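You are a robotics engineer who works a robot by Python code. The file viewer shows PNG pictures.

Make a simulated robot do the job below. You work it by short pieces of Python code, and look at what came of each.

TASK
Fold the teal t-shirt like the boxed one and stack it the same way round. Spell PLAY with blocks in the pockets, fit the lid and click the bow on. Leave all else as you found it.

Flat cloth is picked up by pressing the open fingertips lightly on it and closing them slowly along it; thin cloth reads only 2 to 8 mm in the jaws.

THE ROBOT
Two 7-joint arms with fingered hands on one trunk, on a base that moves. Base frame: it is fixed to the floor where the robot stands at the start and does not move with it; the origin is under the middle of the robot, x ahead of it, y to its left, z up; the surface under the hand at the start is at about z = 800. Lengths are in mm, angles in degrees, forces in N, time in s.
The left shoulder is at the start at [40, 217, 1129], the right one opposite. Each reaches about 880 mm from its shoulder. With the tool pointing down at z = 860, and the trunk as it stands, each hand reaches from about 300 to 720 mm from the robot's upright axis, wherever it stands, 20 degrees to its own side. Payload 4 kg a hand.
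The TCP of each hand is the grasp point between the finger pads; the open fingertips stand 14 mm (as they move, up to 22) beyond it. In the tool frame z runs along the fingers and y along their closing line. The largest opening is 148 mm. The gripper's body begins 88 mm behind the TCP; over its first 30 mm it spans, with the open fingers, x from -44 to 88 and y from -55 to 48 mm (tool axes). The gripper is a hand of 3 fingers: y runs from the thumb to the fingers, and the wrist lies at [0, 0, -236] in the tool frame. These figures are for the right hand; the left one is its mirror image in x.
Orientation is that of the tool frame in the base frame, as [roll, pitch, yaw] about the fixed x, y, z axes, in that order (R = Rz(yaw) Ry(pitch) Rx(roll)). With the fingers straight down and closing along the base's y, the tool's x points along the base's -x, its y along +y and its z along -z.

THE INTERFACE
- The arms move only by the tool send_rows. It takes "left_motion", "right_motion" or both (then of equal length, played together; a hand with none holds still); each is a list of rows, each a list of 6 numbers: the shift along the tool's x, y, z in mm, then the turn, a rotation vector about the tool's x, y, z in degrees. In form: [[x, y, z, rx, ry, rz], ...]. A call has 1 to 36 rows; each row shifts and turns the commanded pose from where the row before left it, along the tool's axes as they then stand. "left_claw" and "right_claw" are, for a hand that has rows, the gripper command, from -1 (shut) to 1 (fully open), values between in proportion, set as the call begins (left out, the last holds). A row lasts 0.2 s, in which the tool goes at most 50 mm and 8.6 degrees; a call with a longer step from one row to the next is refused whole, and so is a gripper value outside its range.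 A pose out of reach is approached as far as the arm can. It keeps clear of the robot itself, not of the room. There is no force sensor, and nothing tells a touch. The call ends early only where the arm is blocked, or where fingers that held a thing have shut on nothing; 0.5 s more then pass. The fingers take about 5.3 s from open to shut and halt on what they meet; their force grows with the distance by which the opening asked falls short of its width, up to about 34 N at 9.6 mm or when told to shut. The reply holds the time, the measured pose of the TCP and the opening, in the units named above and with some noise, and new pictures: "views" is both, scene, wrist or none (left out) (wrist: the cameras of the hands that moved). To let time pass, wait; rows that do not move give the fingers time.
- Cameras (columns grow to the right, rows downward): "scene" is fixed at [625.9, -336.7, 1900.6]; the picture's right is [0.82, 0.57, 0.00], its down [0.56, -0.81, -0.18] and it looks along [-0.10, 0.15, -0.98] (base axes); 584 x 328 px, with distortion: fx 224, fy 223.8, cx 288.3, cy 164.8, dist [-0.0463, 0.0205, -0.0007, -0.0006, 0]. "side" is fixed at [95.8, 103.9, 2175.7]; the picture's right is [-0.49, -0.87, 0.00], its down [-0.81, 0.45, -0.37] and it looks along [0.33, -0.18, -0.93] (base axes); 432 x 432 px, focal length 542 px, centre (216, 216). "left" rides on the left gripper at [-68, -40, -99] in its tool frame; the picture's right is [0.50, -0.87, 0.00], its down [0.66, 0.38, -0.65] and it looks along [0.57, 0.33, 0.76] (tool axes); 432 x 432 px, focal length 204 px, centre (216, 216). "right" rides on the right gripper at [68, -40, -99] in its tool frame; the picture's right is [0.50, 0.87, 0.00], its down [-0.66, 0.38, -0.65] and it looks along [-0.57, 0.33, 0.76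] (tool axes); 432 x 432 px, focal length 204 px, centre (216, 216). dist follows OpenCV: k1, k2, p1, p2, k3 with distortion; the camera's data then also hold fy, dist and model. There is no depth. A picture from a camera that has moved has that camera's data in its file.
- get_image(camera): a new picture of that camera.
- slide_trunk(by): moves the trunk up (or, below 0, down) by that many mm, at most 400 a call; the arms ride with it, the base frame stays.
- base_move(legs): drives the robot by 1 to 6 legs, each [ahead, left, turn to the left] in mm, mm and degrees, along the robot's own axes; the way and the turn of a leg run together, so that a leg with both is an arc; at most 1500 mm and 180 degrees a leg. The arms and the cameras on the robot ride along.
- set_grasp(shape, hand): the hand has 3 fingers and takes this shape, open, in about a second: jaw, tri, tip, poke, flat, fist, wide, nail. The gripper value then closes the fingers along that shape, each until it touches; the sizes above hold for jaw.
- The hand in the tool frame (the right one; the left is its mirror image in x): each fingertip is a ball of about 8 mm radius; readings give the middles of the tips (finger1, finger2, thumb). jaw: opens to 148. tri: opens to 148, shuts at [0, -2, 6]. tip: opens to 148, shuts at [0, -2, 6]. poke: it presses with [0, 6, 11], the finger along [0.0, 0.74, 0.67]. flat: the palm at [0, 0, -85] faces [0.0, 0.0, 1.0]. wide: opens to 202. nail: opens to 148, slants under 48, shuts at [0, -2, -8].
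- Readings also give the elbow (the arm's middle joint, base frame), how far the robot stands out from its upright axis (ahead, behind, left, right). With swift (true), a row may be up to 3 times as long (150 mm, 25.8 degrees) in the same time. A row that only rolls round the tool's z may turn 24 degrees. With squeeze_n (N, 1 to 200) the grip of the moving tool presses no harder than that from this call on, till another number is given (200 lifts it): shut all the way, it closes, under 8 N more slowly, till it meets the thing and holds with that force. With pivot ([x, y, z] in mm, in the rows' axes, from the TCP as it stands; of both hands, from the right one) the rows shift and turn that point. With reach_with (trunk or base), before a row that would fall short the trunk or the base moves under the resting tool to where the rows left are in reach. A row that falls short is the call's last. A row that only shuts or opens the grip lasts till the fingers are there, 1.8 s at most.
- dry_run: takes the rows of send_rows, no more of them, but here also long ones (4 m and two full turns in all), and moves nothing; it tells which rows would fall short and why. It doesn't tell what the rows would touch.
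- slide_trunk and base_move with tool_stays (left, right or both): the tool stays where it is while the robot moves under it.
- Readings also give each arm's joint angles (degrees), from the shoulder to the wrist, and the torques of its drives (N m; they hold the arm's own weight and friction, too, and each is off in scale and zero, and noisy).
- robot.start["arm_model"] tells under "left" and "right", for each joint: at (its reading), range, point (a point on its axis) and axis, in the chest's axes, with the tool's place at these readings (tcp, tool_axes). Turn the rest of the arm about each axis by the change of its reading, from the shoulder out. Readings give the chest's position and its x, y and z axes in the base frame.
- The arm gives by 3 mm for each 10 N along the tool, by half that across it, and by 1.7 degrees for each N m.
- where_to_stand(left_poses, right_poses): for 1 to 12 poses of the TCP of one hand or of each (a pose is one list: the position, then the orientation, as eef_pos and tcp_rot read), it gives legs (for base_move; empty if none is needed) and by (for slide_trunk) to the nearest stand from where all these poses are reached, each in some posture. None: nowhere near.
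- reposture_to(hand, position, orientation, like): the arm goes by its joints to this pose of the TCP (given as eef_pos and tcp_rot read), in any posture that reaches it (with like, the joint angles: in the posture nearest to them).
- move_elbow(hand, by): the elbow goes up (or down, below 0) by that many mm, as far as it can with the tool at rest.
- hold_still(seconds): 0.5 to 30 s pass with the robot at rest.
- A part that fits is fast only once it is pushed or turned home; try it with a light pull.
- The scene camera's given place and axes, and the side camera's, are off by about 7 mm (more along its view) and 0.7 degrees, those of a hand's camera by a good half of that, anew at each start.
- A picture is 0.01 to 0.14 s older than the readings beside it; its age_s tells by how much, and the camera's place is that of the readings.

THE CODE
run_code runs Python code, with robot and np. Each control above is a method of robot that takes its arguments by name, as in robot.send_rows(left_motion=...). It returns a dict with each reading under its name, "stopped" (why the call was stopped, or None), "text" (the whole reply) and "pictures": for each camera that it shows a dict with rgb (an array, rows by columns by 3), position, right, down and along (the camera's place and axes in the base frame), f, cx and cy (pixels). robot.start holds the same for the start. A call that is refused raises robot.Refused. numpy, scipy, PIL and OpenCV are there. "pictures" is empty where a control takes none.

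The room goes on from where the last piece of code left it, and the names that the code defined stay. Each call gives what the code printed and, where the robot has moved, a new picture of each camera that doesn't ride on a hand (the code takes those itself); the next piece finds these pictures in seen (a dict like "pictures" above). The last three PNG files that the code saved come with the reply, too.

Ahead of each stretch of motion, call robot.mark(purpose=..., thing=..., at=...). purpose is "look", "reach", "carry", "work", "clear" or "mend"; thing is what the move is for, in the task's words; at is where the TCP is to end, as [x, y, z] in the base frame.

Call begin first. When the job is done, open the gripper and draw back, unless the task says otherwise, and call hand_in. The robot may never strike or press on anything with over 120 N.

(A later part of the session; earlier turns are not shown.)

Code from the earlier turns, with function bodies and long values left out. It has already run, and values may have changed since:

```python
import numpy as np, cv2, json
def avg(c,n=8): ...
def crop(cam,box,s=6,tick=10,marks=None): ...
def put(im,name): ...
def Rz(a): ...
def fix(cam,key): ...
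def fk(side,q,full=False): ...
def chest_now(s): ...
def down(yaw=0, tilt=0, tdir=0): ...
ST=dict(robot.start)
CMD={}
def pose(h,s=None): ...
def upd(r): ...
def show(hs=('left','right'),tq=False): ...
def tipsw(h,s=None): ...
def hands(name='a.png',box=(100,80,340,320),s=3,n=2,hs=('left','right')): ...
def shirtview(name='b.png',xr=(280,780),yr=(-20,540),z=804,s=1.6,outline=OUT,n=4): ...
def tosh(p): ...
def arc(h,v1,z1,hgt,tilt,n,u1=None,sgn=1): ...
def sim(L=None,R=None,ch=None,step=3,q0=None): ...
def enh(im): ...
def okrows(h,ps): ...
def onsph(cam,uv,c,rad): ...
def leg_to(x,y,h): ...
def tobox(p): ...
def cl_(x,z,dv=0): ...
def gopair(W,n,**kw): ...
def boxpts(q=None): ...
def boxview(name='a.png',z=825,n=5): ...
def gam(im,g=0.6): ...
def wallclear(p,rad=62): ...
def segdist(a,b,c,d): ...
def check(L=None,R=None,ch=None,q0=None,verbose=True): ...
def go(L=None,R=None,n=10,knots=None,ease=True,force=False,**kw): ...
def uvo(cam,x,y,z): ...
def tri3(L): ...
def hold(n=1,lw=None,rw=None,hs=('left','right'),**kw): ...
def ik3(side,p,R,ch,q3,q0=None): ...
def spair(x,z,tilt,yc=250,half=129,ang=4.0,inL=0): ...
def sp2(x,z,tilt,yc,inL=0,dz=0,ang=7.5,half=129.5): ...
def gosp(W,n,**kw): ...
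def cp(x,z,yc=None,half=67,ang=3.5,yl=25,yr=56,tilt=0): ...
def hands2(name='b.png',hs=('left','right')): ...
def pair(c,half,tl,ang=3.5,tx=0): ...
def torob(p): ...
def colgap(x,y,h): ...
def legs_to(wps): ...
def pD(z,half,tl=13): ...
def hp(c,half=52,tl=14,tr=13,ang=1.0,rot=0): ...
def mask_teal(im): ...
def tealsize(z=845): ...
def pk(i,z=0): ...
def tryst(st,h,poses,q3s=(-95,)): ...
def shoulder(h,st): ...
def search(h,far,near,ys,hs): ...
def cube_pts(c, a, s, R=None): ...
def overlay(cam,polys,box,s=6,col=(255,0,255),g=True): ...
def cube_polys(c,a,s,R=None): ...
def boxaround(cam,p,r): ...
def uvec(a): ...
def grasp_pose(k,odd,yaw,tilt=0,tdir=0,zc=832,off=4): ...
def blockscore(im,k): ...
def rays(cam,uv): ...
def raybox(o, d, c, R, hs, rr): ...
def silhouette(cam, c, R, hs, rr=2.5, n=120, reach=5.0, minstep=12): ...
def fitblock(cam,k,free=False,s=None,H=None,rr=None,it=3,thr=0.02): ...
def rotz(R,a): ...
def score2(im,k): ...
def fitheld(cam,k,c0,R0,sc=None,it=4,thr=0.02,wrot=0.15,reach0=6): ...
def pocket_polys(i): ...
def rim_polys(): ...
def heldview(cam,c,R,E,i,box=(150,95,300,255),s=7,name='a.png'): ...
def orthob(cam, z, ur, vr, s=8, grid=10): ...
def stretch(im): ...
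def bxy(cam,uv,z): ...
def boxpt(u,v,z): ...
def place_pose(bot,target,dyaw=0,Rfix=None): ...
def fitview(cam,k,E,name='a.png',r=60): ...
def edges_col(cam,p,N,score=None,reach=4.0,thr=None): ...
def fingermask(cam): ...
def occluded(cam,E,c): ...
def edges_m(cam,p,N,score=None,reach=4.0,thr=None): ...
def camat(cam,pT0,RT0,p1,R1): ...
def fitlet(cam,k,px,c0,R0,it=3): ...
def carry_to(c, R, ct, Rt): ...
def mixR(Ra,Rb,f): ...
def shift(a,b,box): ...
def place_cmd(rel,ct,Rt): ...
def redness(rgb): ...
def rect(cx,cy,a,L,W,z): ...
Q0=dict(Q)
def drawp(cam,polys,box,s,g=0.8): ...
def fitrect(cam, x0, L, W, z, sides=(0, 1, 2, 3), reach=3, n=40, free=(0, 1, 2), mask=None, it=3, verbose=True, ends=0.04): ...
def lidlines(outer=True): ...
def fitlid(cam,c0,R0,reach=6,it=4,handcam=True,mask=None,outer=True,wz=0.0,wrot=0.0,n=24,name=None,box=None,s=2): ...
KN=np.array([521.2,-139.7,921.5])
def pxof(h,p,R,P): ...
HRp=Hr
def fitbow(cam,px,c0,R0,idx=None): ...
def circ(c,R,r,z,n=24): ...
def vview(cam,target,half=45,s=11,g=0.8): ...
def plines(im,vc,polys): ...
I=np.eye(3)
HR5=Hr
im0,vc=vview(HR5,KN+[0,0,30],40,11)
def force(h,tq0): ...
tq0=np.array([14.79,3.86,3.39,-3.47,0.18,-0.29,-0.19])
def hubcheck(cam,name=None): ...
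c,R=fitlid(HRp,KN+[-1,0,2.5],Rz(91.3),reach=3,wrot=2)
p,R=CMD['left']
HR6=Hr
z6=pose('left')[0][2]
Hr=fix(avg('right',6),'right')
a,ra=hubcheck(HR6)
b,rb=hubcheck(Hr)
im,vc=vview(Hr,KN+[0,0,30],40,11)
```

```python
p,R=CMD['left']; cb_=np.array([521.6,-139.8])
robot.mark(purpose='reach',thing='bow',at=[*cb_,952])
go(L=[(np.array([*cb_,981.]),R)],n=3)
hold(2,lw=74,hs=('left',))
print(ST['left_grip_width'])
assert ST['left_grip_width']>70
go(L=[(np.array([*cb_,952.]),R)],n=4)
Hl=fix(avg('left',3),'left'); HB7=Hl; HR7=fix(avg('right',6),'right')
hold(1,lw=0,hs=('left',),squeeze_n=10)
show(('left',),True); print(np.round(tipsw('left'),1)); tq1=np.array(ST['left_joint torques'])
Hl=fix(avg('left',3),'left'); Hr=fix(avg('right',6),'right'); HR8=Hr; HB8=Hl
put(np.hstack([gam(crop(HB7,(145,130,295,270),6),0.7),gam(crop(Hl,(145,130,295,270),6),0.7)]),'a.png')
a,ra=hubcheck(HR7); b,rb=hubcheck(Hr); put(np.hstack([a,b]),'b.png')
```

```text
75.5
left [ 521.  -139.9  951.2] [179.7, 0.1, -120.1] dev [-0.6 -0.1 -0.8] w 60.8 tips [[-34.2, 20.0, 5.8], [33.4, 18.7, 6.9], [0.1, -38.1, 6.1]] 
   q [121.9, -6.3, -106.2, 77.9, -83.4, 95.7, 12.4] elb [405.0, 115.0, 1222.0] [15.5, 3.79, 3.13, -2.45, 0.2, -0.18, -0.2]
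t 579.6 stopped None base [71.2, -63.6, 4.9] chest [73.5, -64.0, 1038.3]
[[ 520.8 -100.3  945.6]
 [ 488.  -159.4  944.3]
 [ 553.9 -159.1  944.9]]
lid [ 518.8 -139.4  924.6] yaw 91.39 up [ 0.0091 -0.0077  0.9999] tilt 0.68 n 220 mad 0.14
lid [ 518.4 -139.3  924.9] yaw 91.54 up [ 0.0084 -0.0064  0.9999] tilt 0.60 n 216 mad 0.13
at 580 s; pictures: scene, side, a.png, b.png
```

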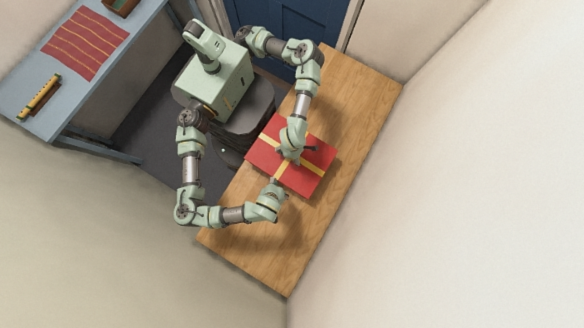

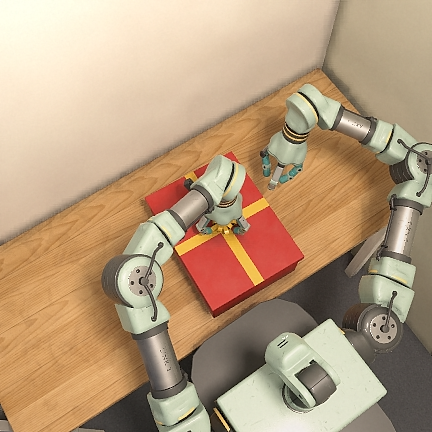

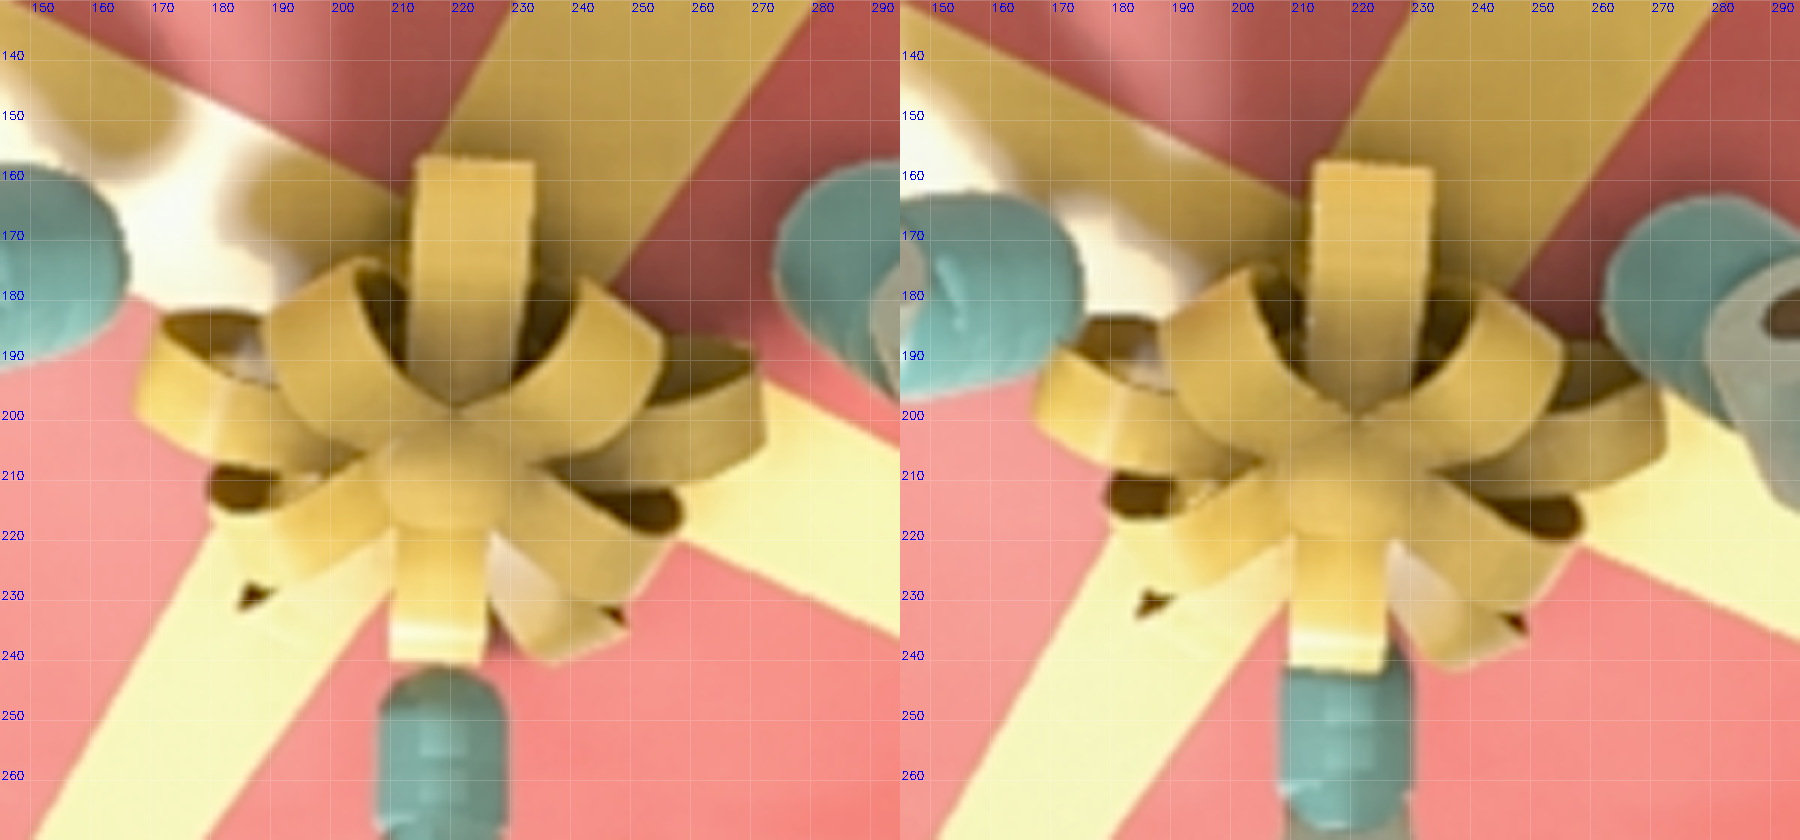

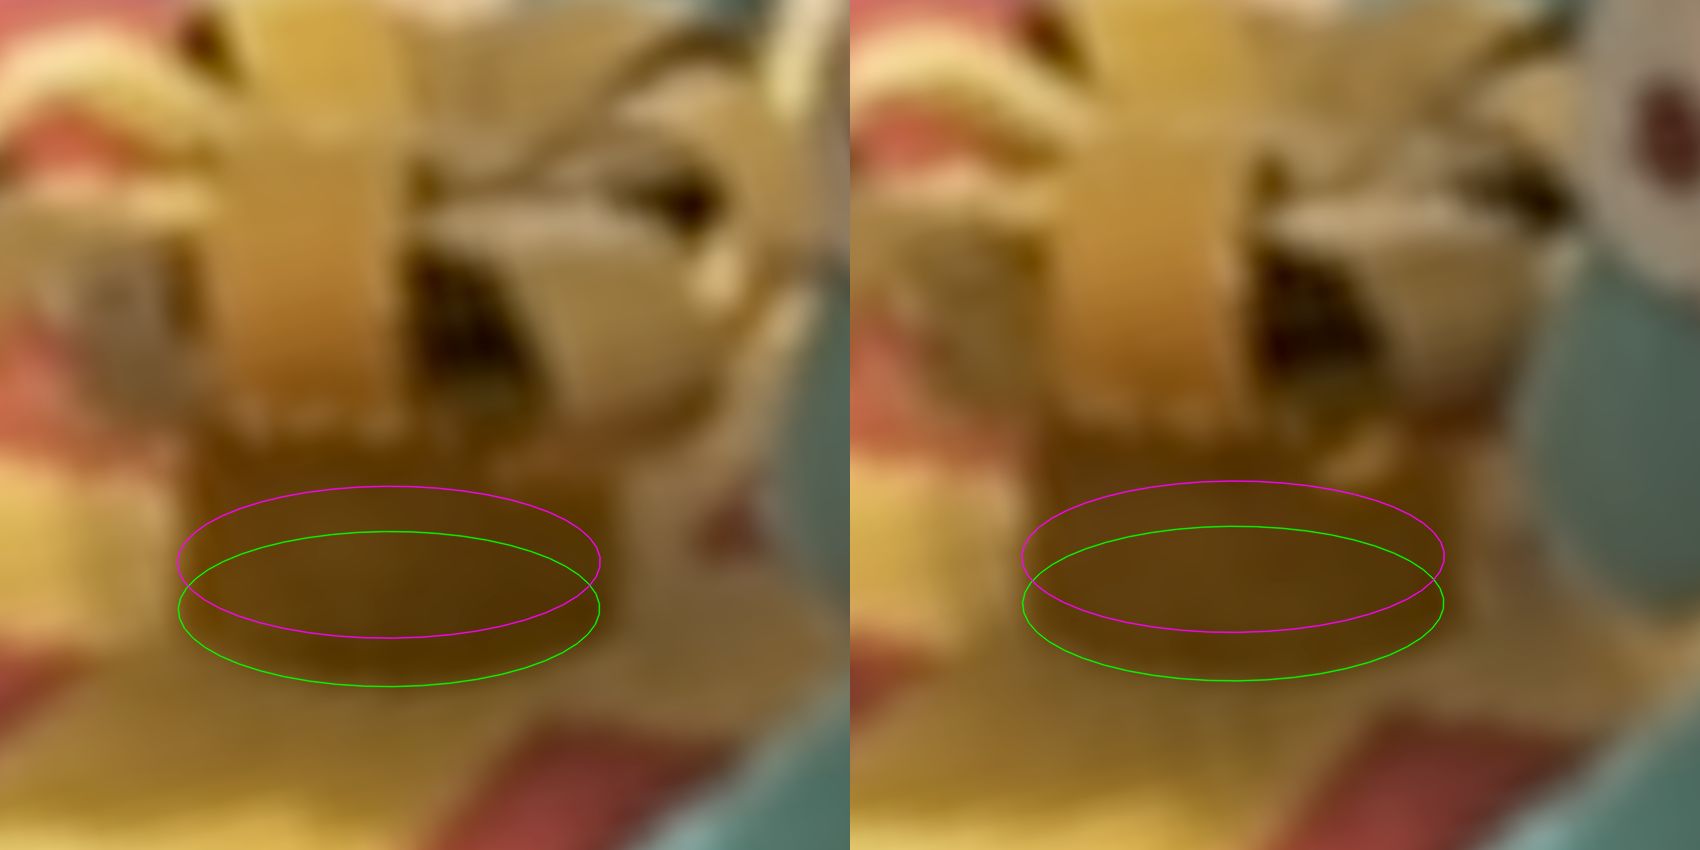

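```python
p,R=CMD['left']; z8=pose('left')[0][2]
robot.mark(purpose='work',thing='bow',at=list(p+[0,0,5]))
go(L=[(p+[0,0,5.5],R)],n=3)
show(('left',),True); print('rose',pose('left')[0][2]-z8,force('left',tq1))
Hl=fix(avg('left',3),'left'); Hr=fix(avg('right',6),'right')
a,ra=hubcheck(HR8)
c,R_=fitlid(Hr,KN+[-2.5,0,6],Rz(91.4),reach=5,mask=lambda p:(np.hypot(p[:,0]-160,p[:,1]-252)>26),wrot=0.5)
im0,vc=vview(HR8,KN+[0,0,20],35,12); im,vc=vview(Hr,KN+[0,0,20],35,12); plines(im,vc,[(circ(c,I,12.6,0,48),(0,255,0))]); put(np.hstack([im0,im]),'b.png')
put(np.hstack([gam(crop(HB8,(145,130,295,270),6),0.7),gam(crop(Hl,(145,130,295,270),6),0.7)]),'a.png')
```

```text
left [ 521.3 -139.6  956.6] [179.7, 0.1, -120.1] dev [-0.3  0.2 -0.9] w 60.8 tips [[-34.2, 20.0, 5.8], [33.4, 18.7, 6.9], [0.1, -38.1, 6.1]] 
   q [122.3, -6.3, -106.1, 77.4, -83.1, 96.4, 11.7] elb [403.0, 115.0, 1225.0] [15.89, 4.3, 3.67, -3.55, 0.2, -0.23, -0.22]
t 580.8 stopped None base [71.2, -63.6, 4.9] chest [73.4, -64.0, 1038.3]
rose 5.399999999999977 [ 1.4 -0.9  1.5]
lid [ 518.4 -139.4  924.9] yaw 91.54 up [ 0.0083 -0.0063  0.9999] tilt 0.60 n 217 mad 0.14
lid [ 518.7 -139.   930.1] yaw 91.48 up [ 0.0072 -0.0058  1.    ] tilt 0.53 n 195 mad 0.14
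at 581 s; pictures: scene, side, b.png, a.png
```

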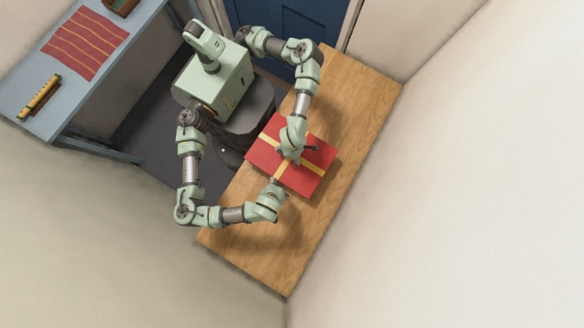

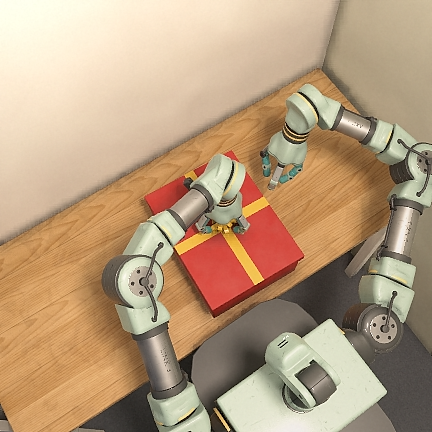

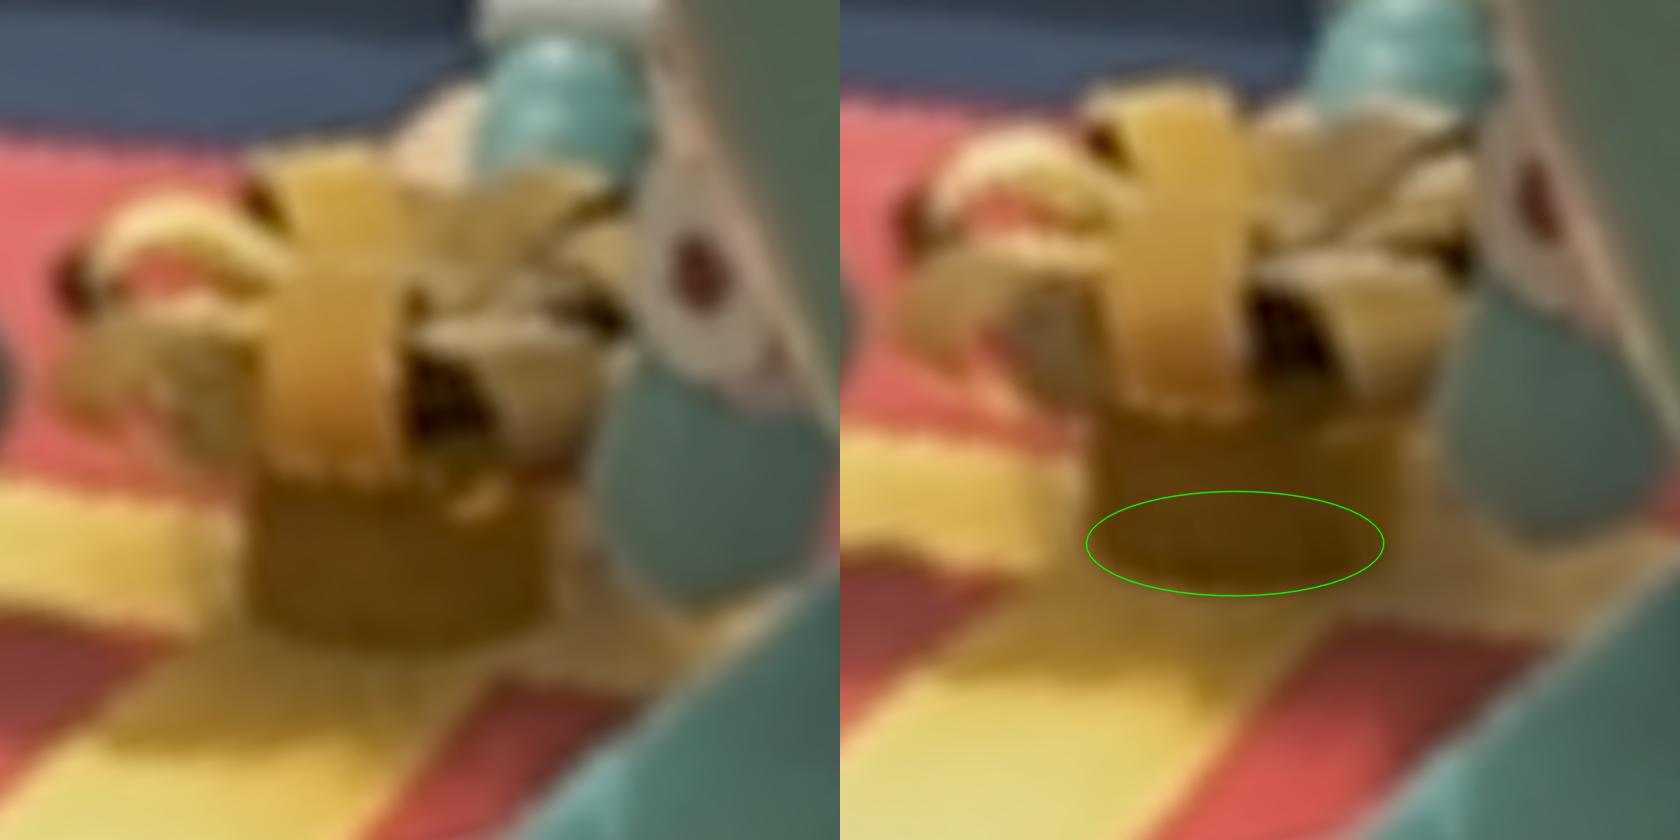

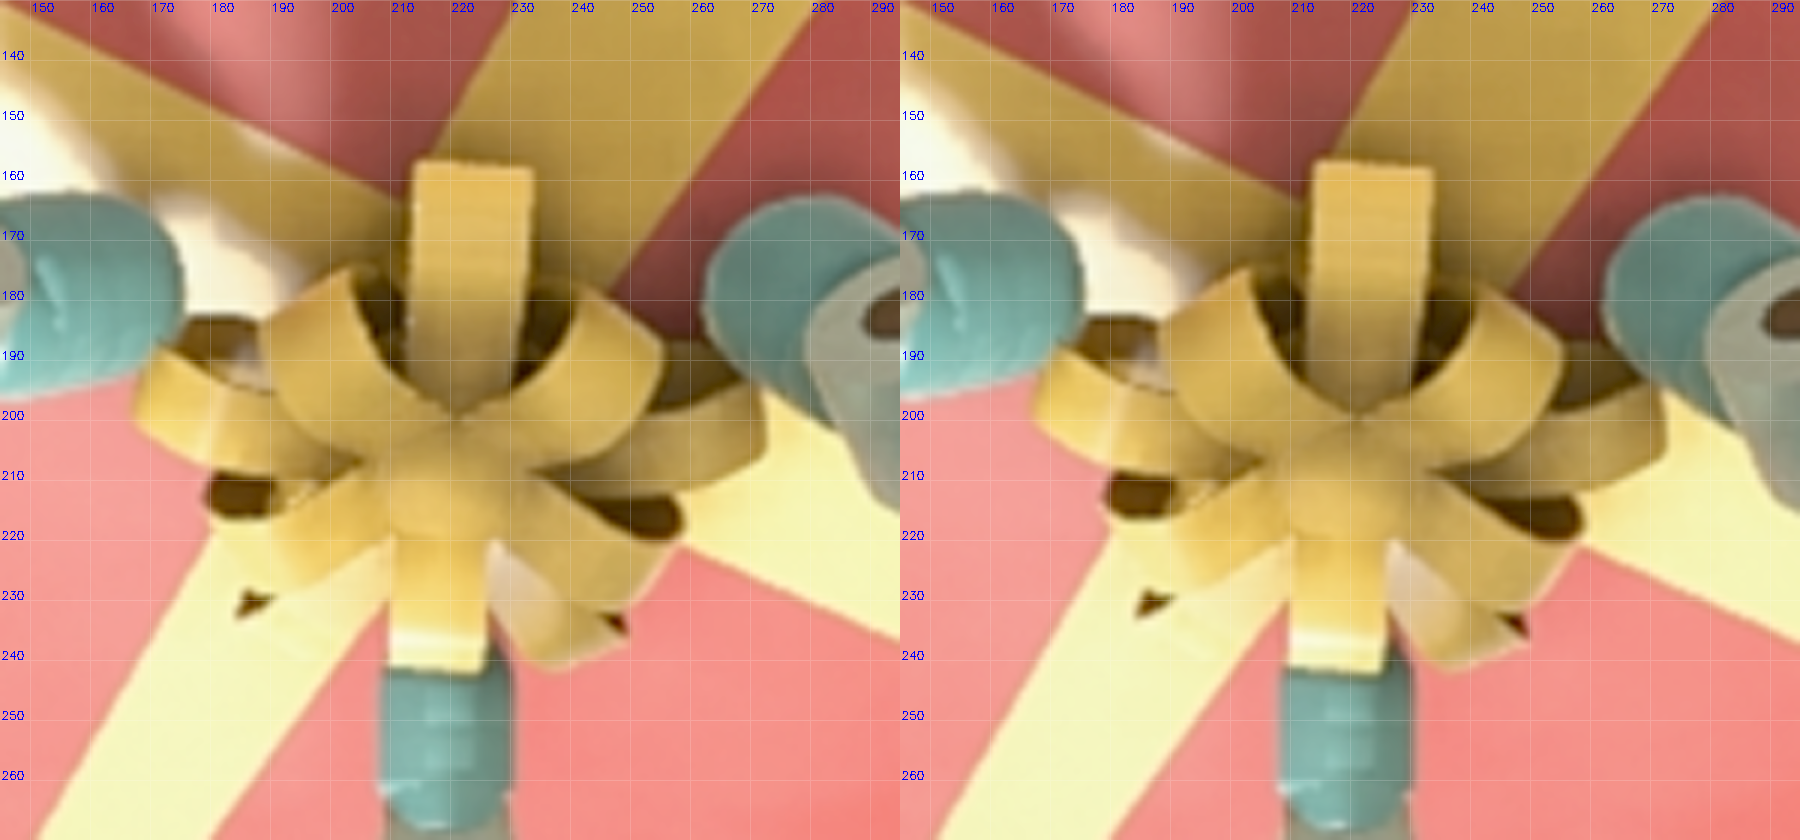

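```python
p,R=CMD['left']
robot.mark(purpose='work',thing='lid',at=list(p+[0.8,0,-6]))
go(L=[(p+[0.8,-0.2,-8.5],R)],n=3)
show(('left',),True); print('vs before pull',pose('left')[0][2]-z8,force('left',tq1))
Hr=fix(avg('right',4),'right')
c,R_=fitlid(Hr,KN+[-2,0,3],Rz(91.4),reach=5,mask=lambda p:(np.hypot(p[:,0]-160,p[:,1]-252)>26),wrot=0.5)
assert abs(c[2]-924.6)<1
robot.mark(purpose='clear',thing='bow',at=[490,110,1010])
p,R=CMD['left']
go(L=[(p+[0,0,2.4],R)],n=1)
hold(1,lw=84,hs=('left',))
show(('left',))
p,R=CMD['left']; pr_,Rr_=CMD['right']
wpL=[(p+[0,0,48],R),(np.array([510,-20,1025.]),down(50)),(np.array([490,130,1020.]),down(35))]
wpR=[(np.array([540,-400,1005.]),down(95,10,-70))]
go(L=wpL,R=wpR,n=12,dry=True)
```

```text
left [ 521.8 -139.9  950.4] [179.8, 0.1, -120.1] dev [-0.6  0.1  1.4] w 60.8 tips [[-34.2, 20.0, 5.8], [33.4, 18.7, 6.9], [0.1, -38.1, 6.1]] 
   q [121.7, -6.3, -106.3, 77.9, -83.5, 95.6, 12.4] elb [405.0, 115.0, 1221.0] [14.31, 2.82, 2.73, -2.15, 0.16, -0.16, -0.24]
t 581.6 stopped None base [71.2, -63.6, 4.9] chest [73.3, -64.0, 1038.4]
vs before pull -0.8000000000000682 [ 0.1 -1.2 -3. ]
lid [ 519.4 -139.4  924.6] yaw 91.42 up [ 0.0087 -0.0065  0.9999] tilt 0.62 n 211 mad 0.15
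left [ 522.  -139.2  951. ] [179.7, 0.1, -120.1] dev [-0.4  0.8 -0.4] w 82.9 tips [[-42.9, 24.6, 6.2], [43.0, 25.4, 6.3], [0.7, -49.4, 5.7]] 
   q [121.8, -6.2, -106.3, 77.8, -83.4, 95.8, 12.2] elb [405.0, 116.0, 1221.0] 
t 583.2 stopped None base [71.2, -63.6, 4.9] chest [73.3, -63.9, 1038.3]
check: wall 89 arm-arm 180 err 0.0 elbow z 1111 joint margin 16 {'left': ([134, 32, -113, 102, -87, 105, -32], [315, 348, 1255]), 'right': ([122, 62, -99, 91, -114, 134, -16], [325, -566, 1140])}
DRY every row is in reach
left fingertips at the last pose, as now bent (base frame): [[510.0, 175.0, 1014.0], [440.0, 126.0, 1014.0], [517.0, 90.0, 1014.0]]
right fingertips at the last pose, as now bent (base frame): [[530.0, -420.0, 996.0], [526.0, -381.0, 1002.0], [562.0, -398.0, 998.0]]
at 583 s; pictures: scene, side
```

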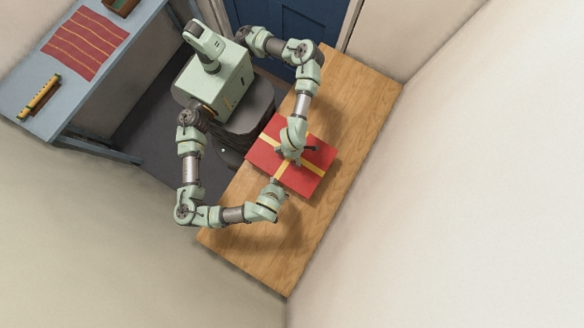

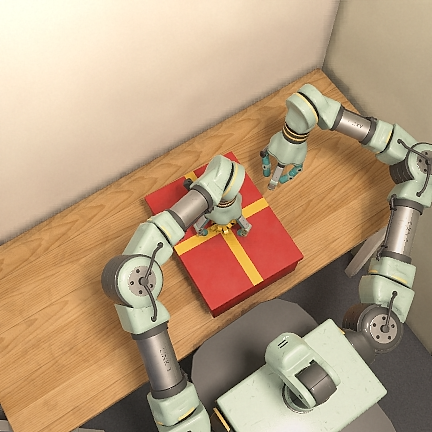

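```python
go(L=wpL,R=wpR,n=12,rw=84)
show()
Sn=fix(avg('side',8),'side'); Cn=fix(avg('scene',8),'scene'); Hr=fix(avg('right',4),'right')
cs,Rs=fitlid(Sn,(522,-138,923.5),Rz(91.6),reach=2,handcam=False,wz=0.3,wrot=0.3,mask=lambda p:np.hypot(p[:,0]-222,p[:,1]-224)>18)
fitrect(Sn,(522.3,-138,1.5),326.1,246.1,801,sides=(2,),reach=1.5,free=(0,2))
print('box moved from start',np.hypot(522.3-Q0['bx'],-138-Q0['by']).round(1))
put(crop(Sn,(125,135,325,330),5),'a.png')
put(crop(Hr,(0,0,432,432),2,400),'b.png')
put(np.hstack([crop(fix(robot.start['pictures']['scene'],'scene'),(0,0,420,328),2,400),crop(Cn,(0,0,420,328),2,400)]),'c.png')
```

```text
left [ 489.2  130.6 1020.3] [179.9, -0.2, -145.1] dev [-0.8  0.6  0.3] w 83.3 tips [[-42.9, 24.6, 6.2], [43.0, 25.4, 6.3], [0.4, -50.1, 5.7]] 
   q [134.6, 32.6, -112.7, 102.9, -86.5, 104.7, -31.5] elb [312.0, 350.0, 1257.1] 
right [ 539.7 -400.8 1004.3] [177.3, 9.7, -85.3] dev [-0.3 -0.8 -0.7] w 84.1 tips [[43.2, 25.0, 5.8], [-43.1, 24.7, 5.9], [0.1, -50.1, 6.5]] 
   q [122.1, 62.1, -98.6, 91.6, -114.5, 134.9, -16.2] elb [322.0, -568.0, 1140.0] 
t 586.2 stopped None base [71.2, -63.6, 4.9] chest [72.8, -62.8, 1038.0]
lid [ 521.8 -137.8  924. ] yaw 91.34 up [ 0.0035 -0.0047  1.    ] tilt 0.34 n 342 mad 0.08
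[ 520.71 -138.      1.6 ] {2: (np.float64(-0.04), 40, np.float64(0.15))}
box moved from start 26.1
at 586 s; pictures: scene, side, a.png, b.png, c.png
```

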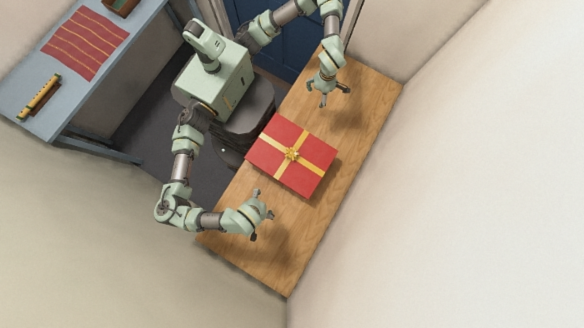

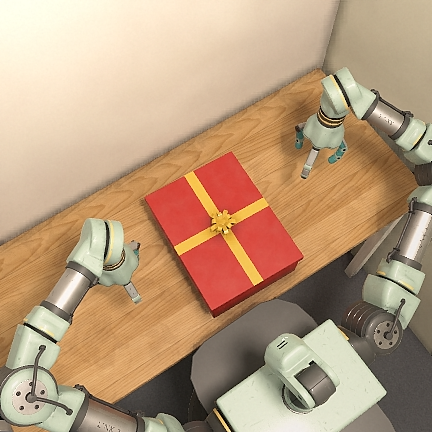

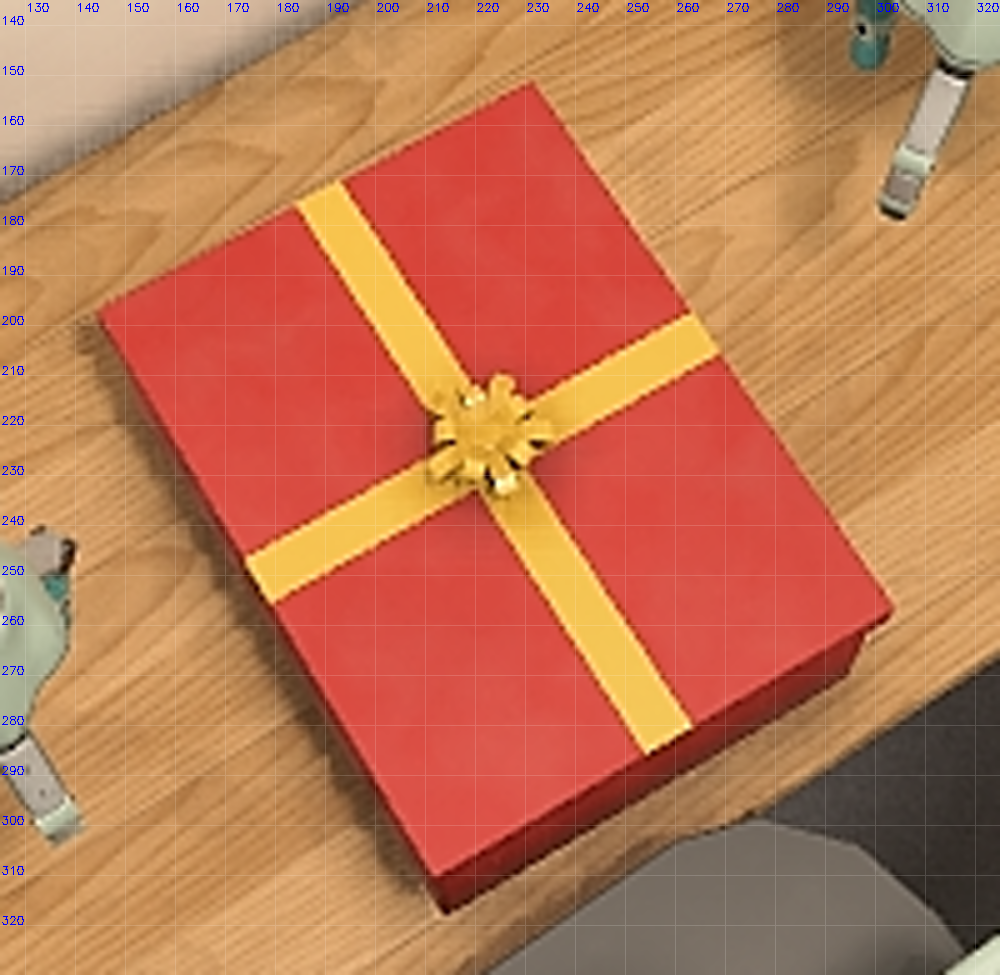

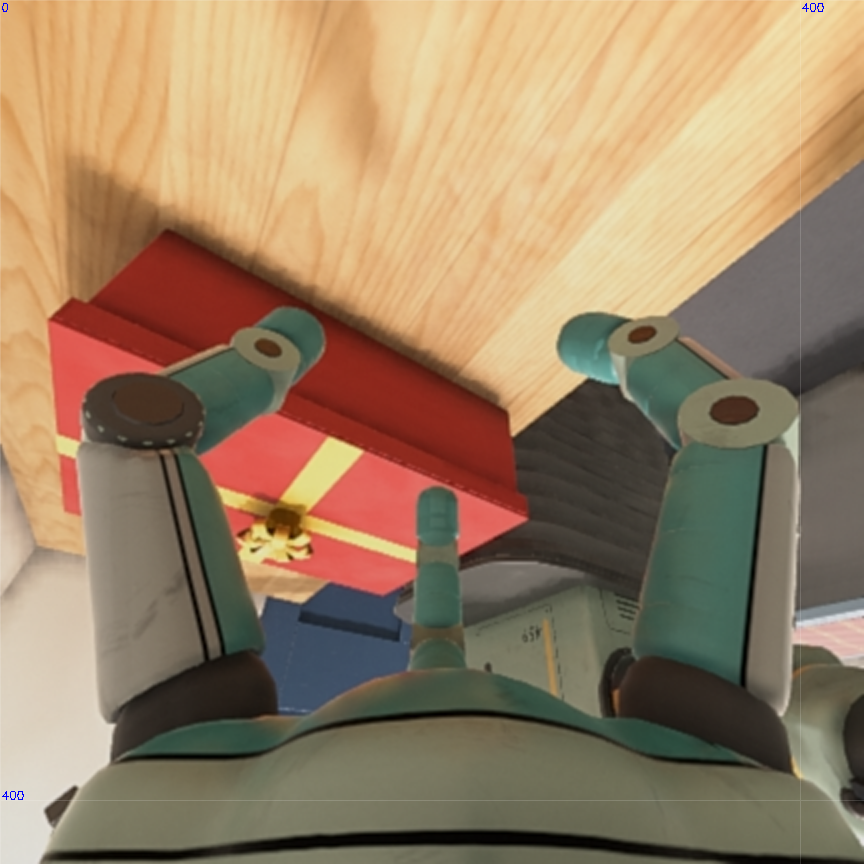

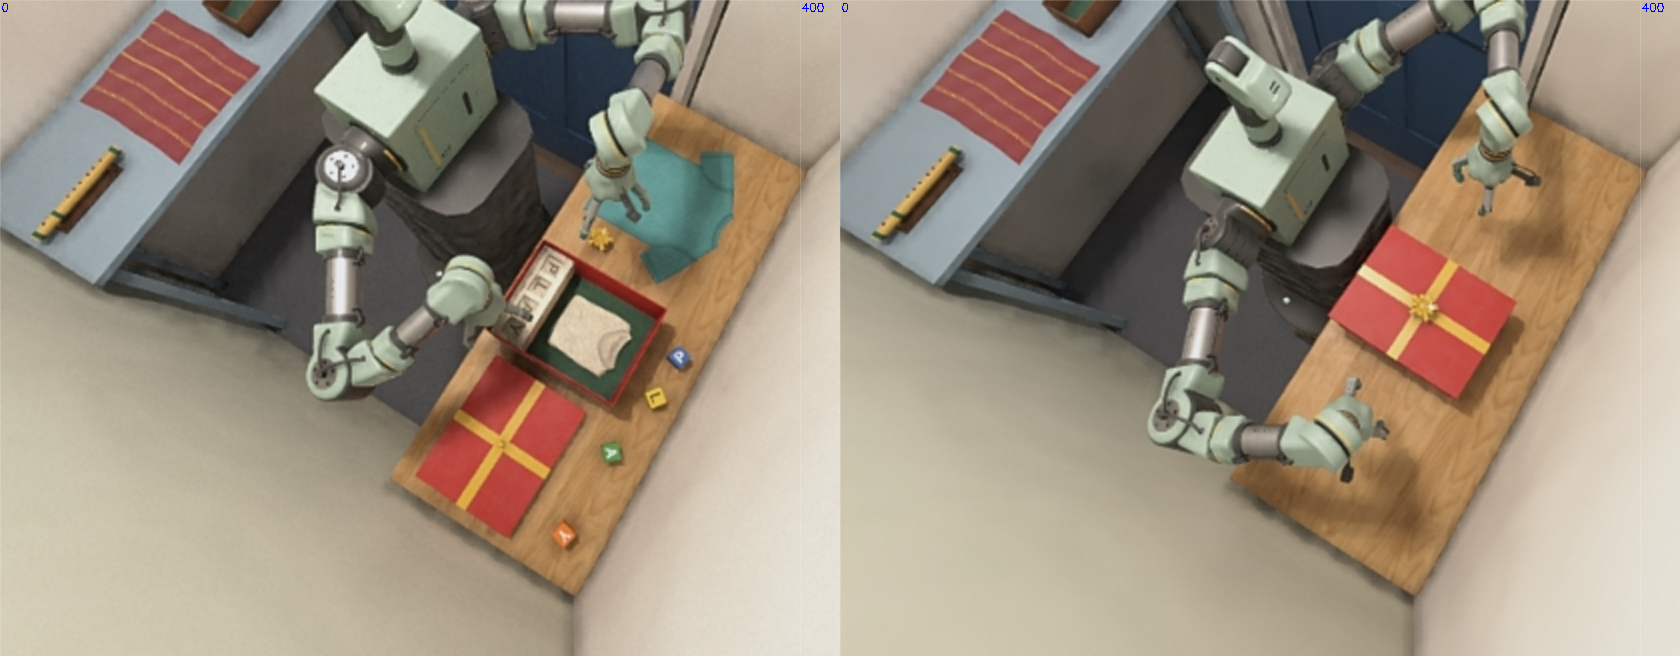

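Request:
hand_in()

```text
Handed in.
```

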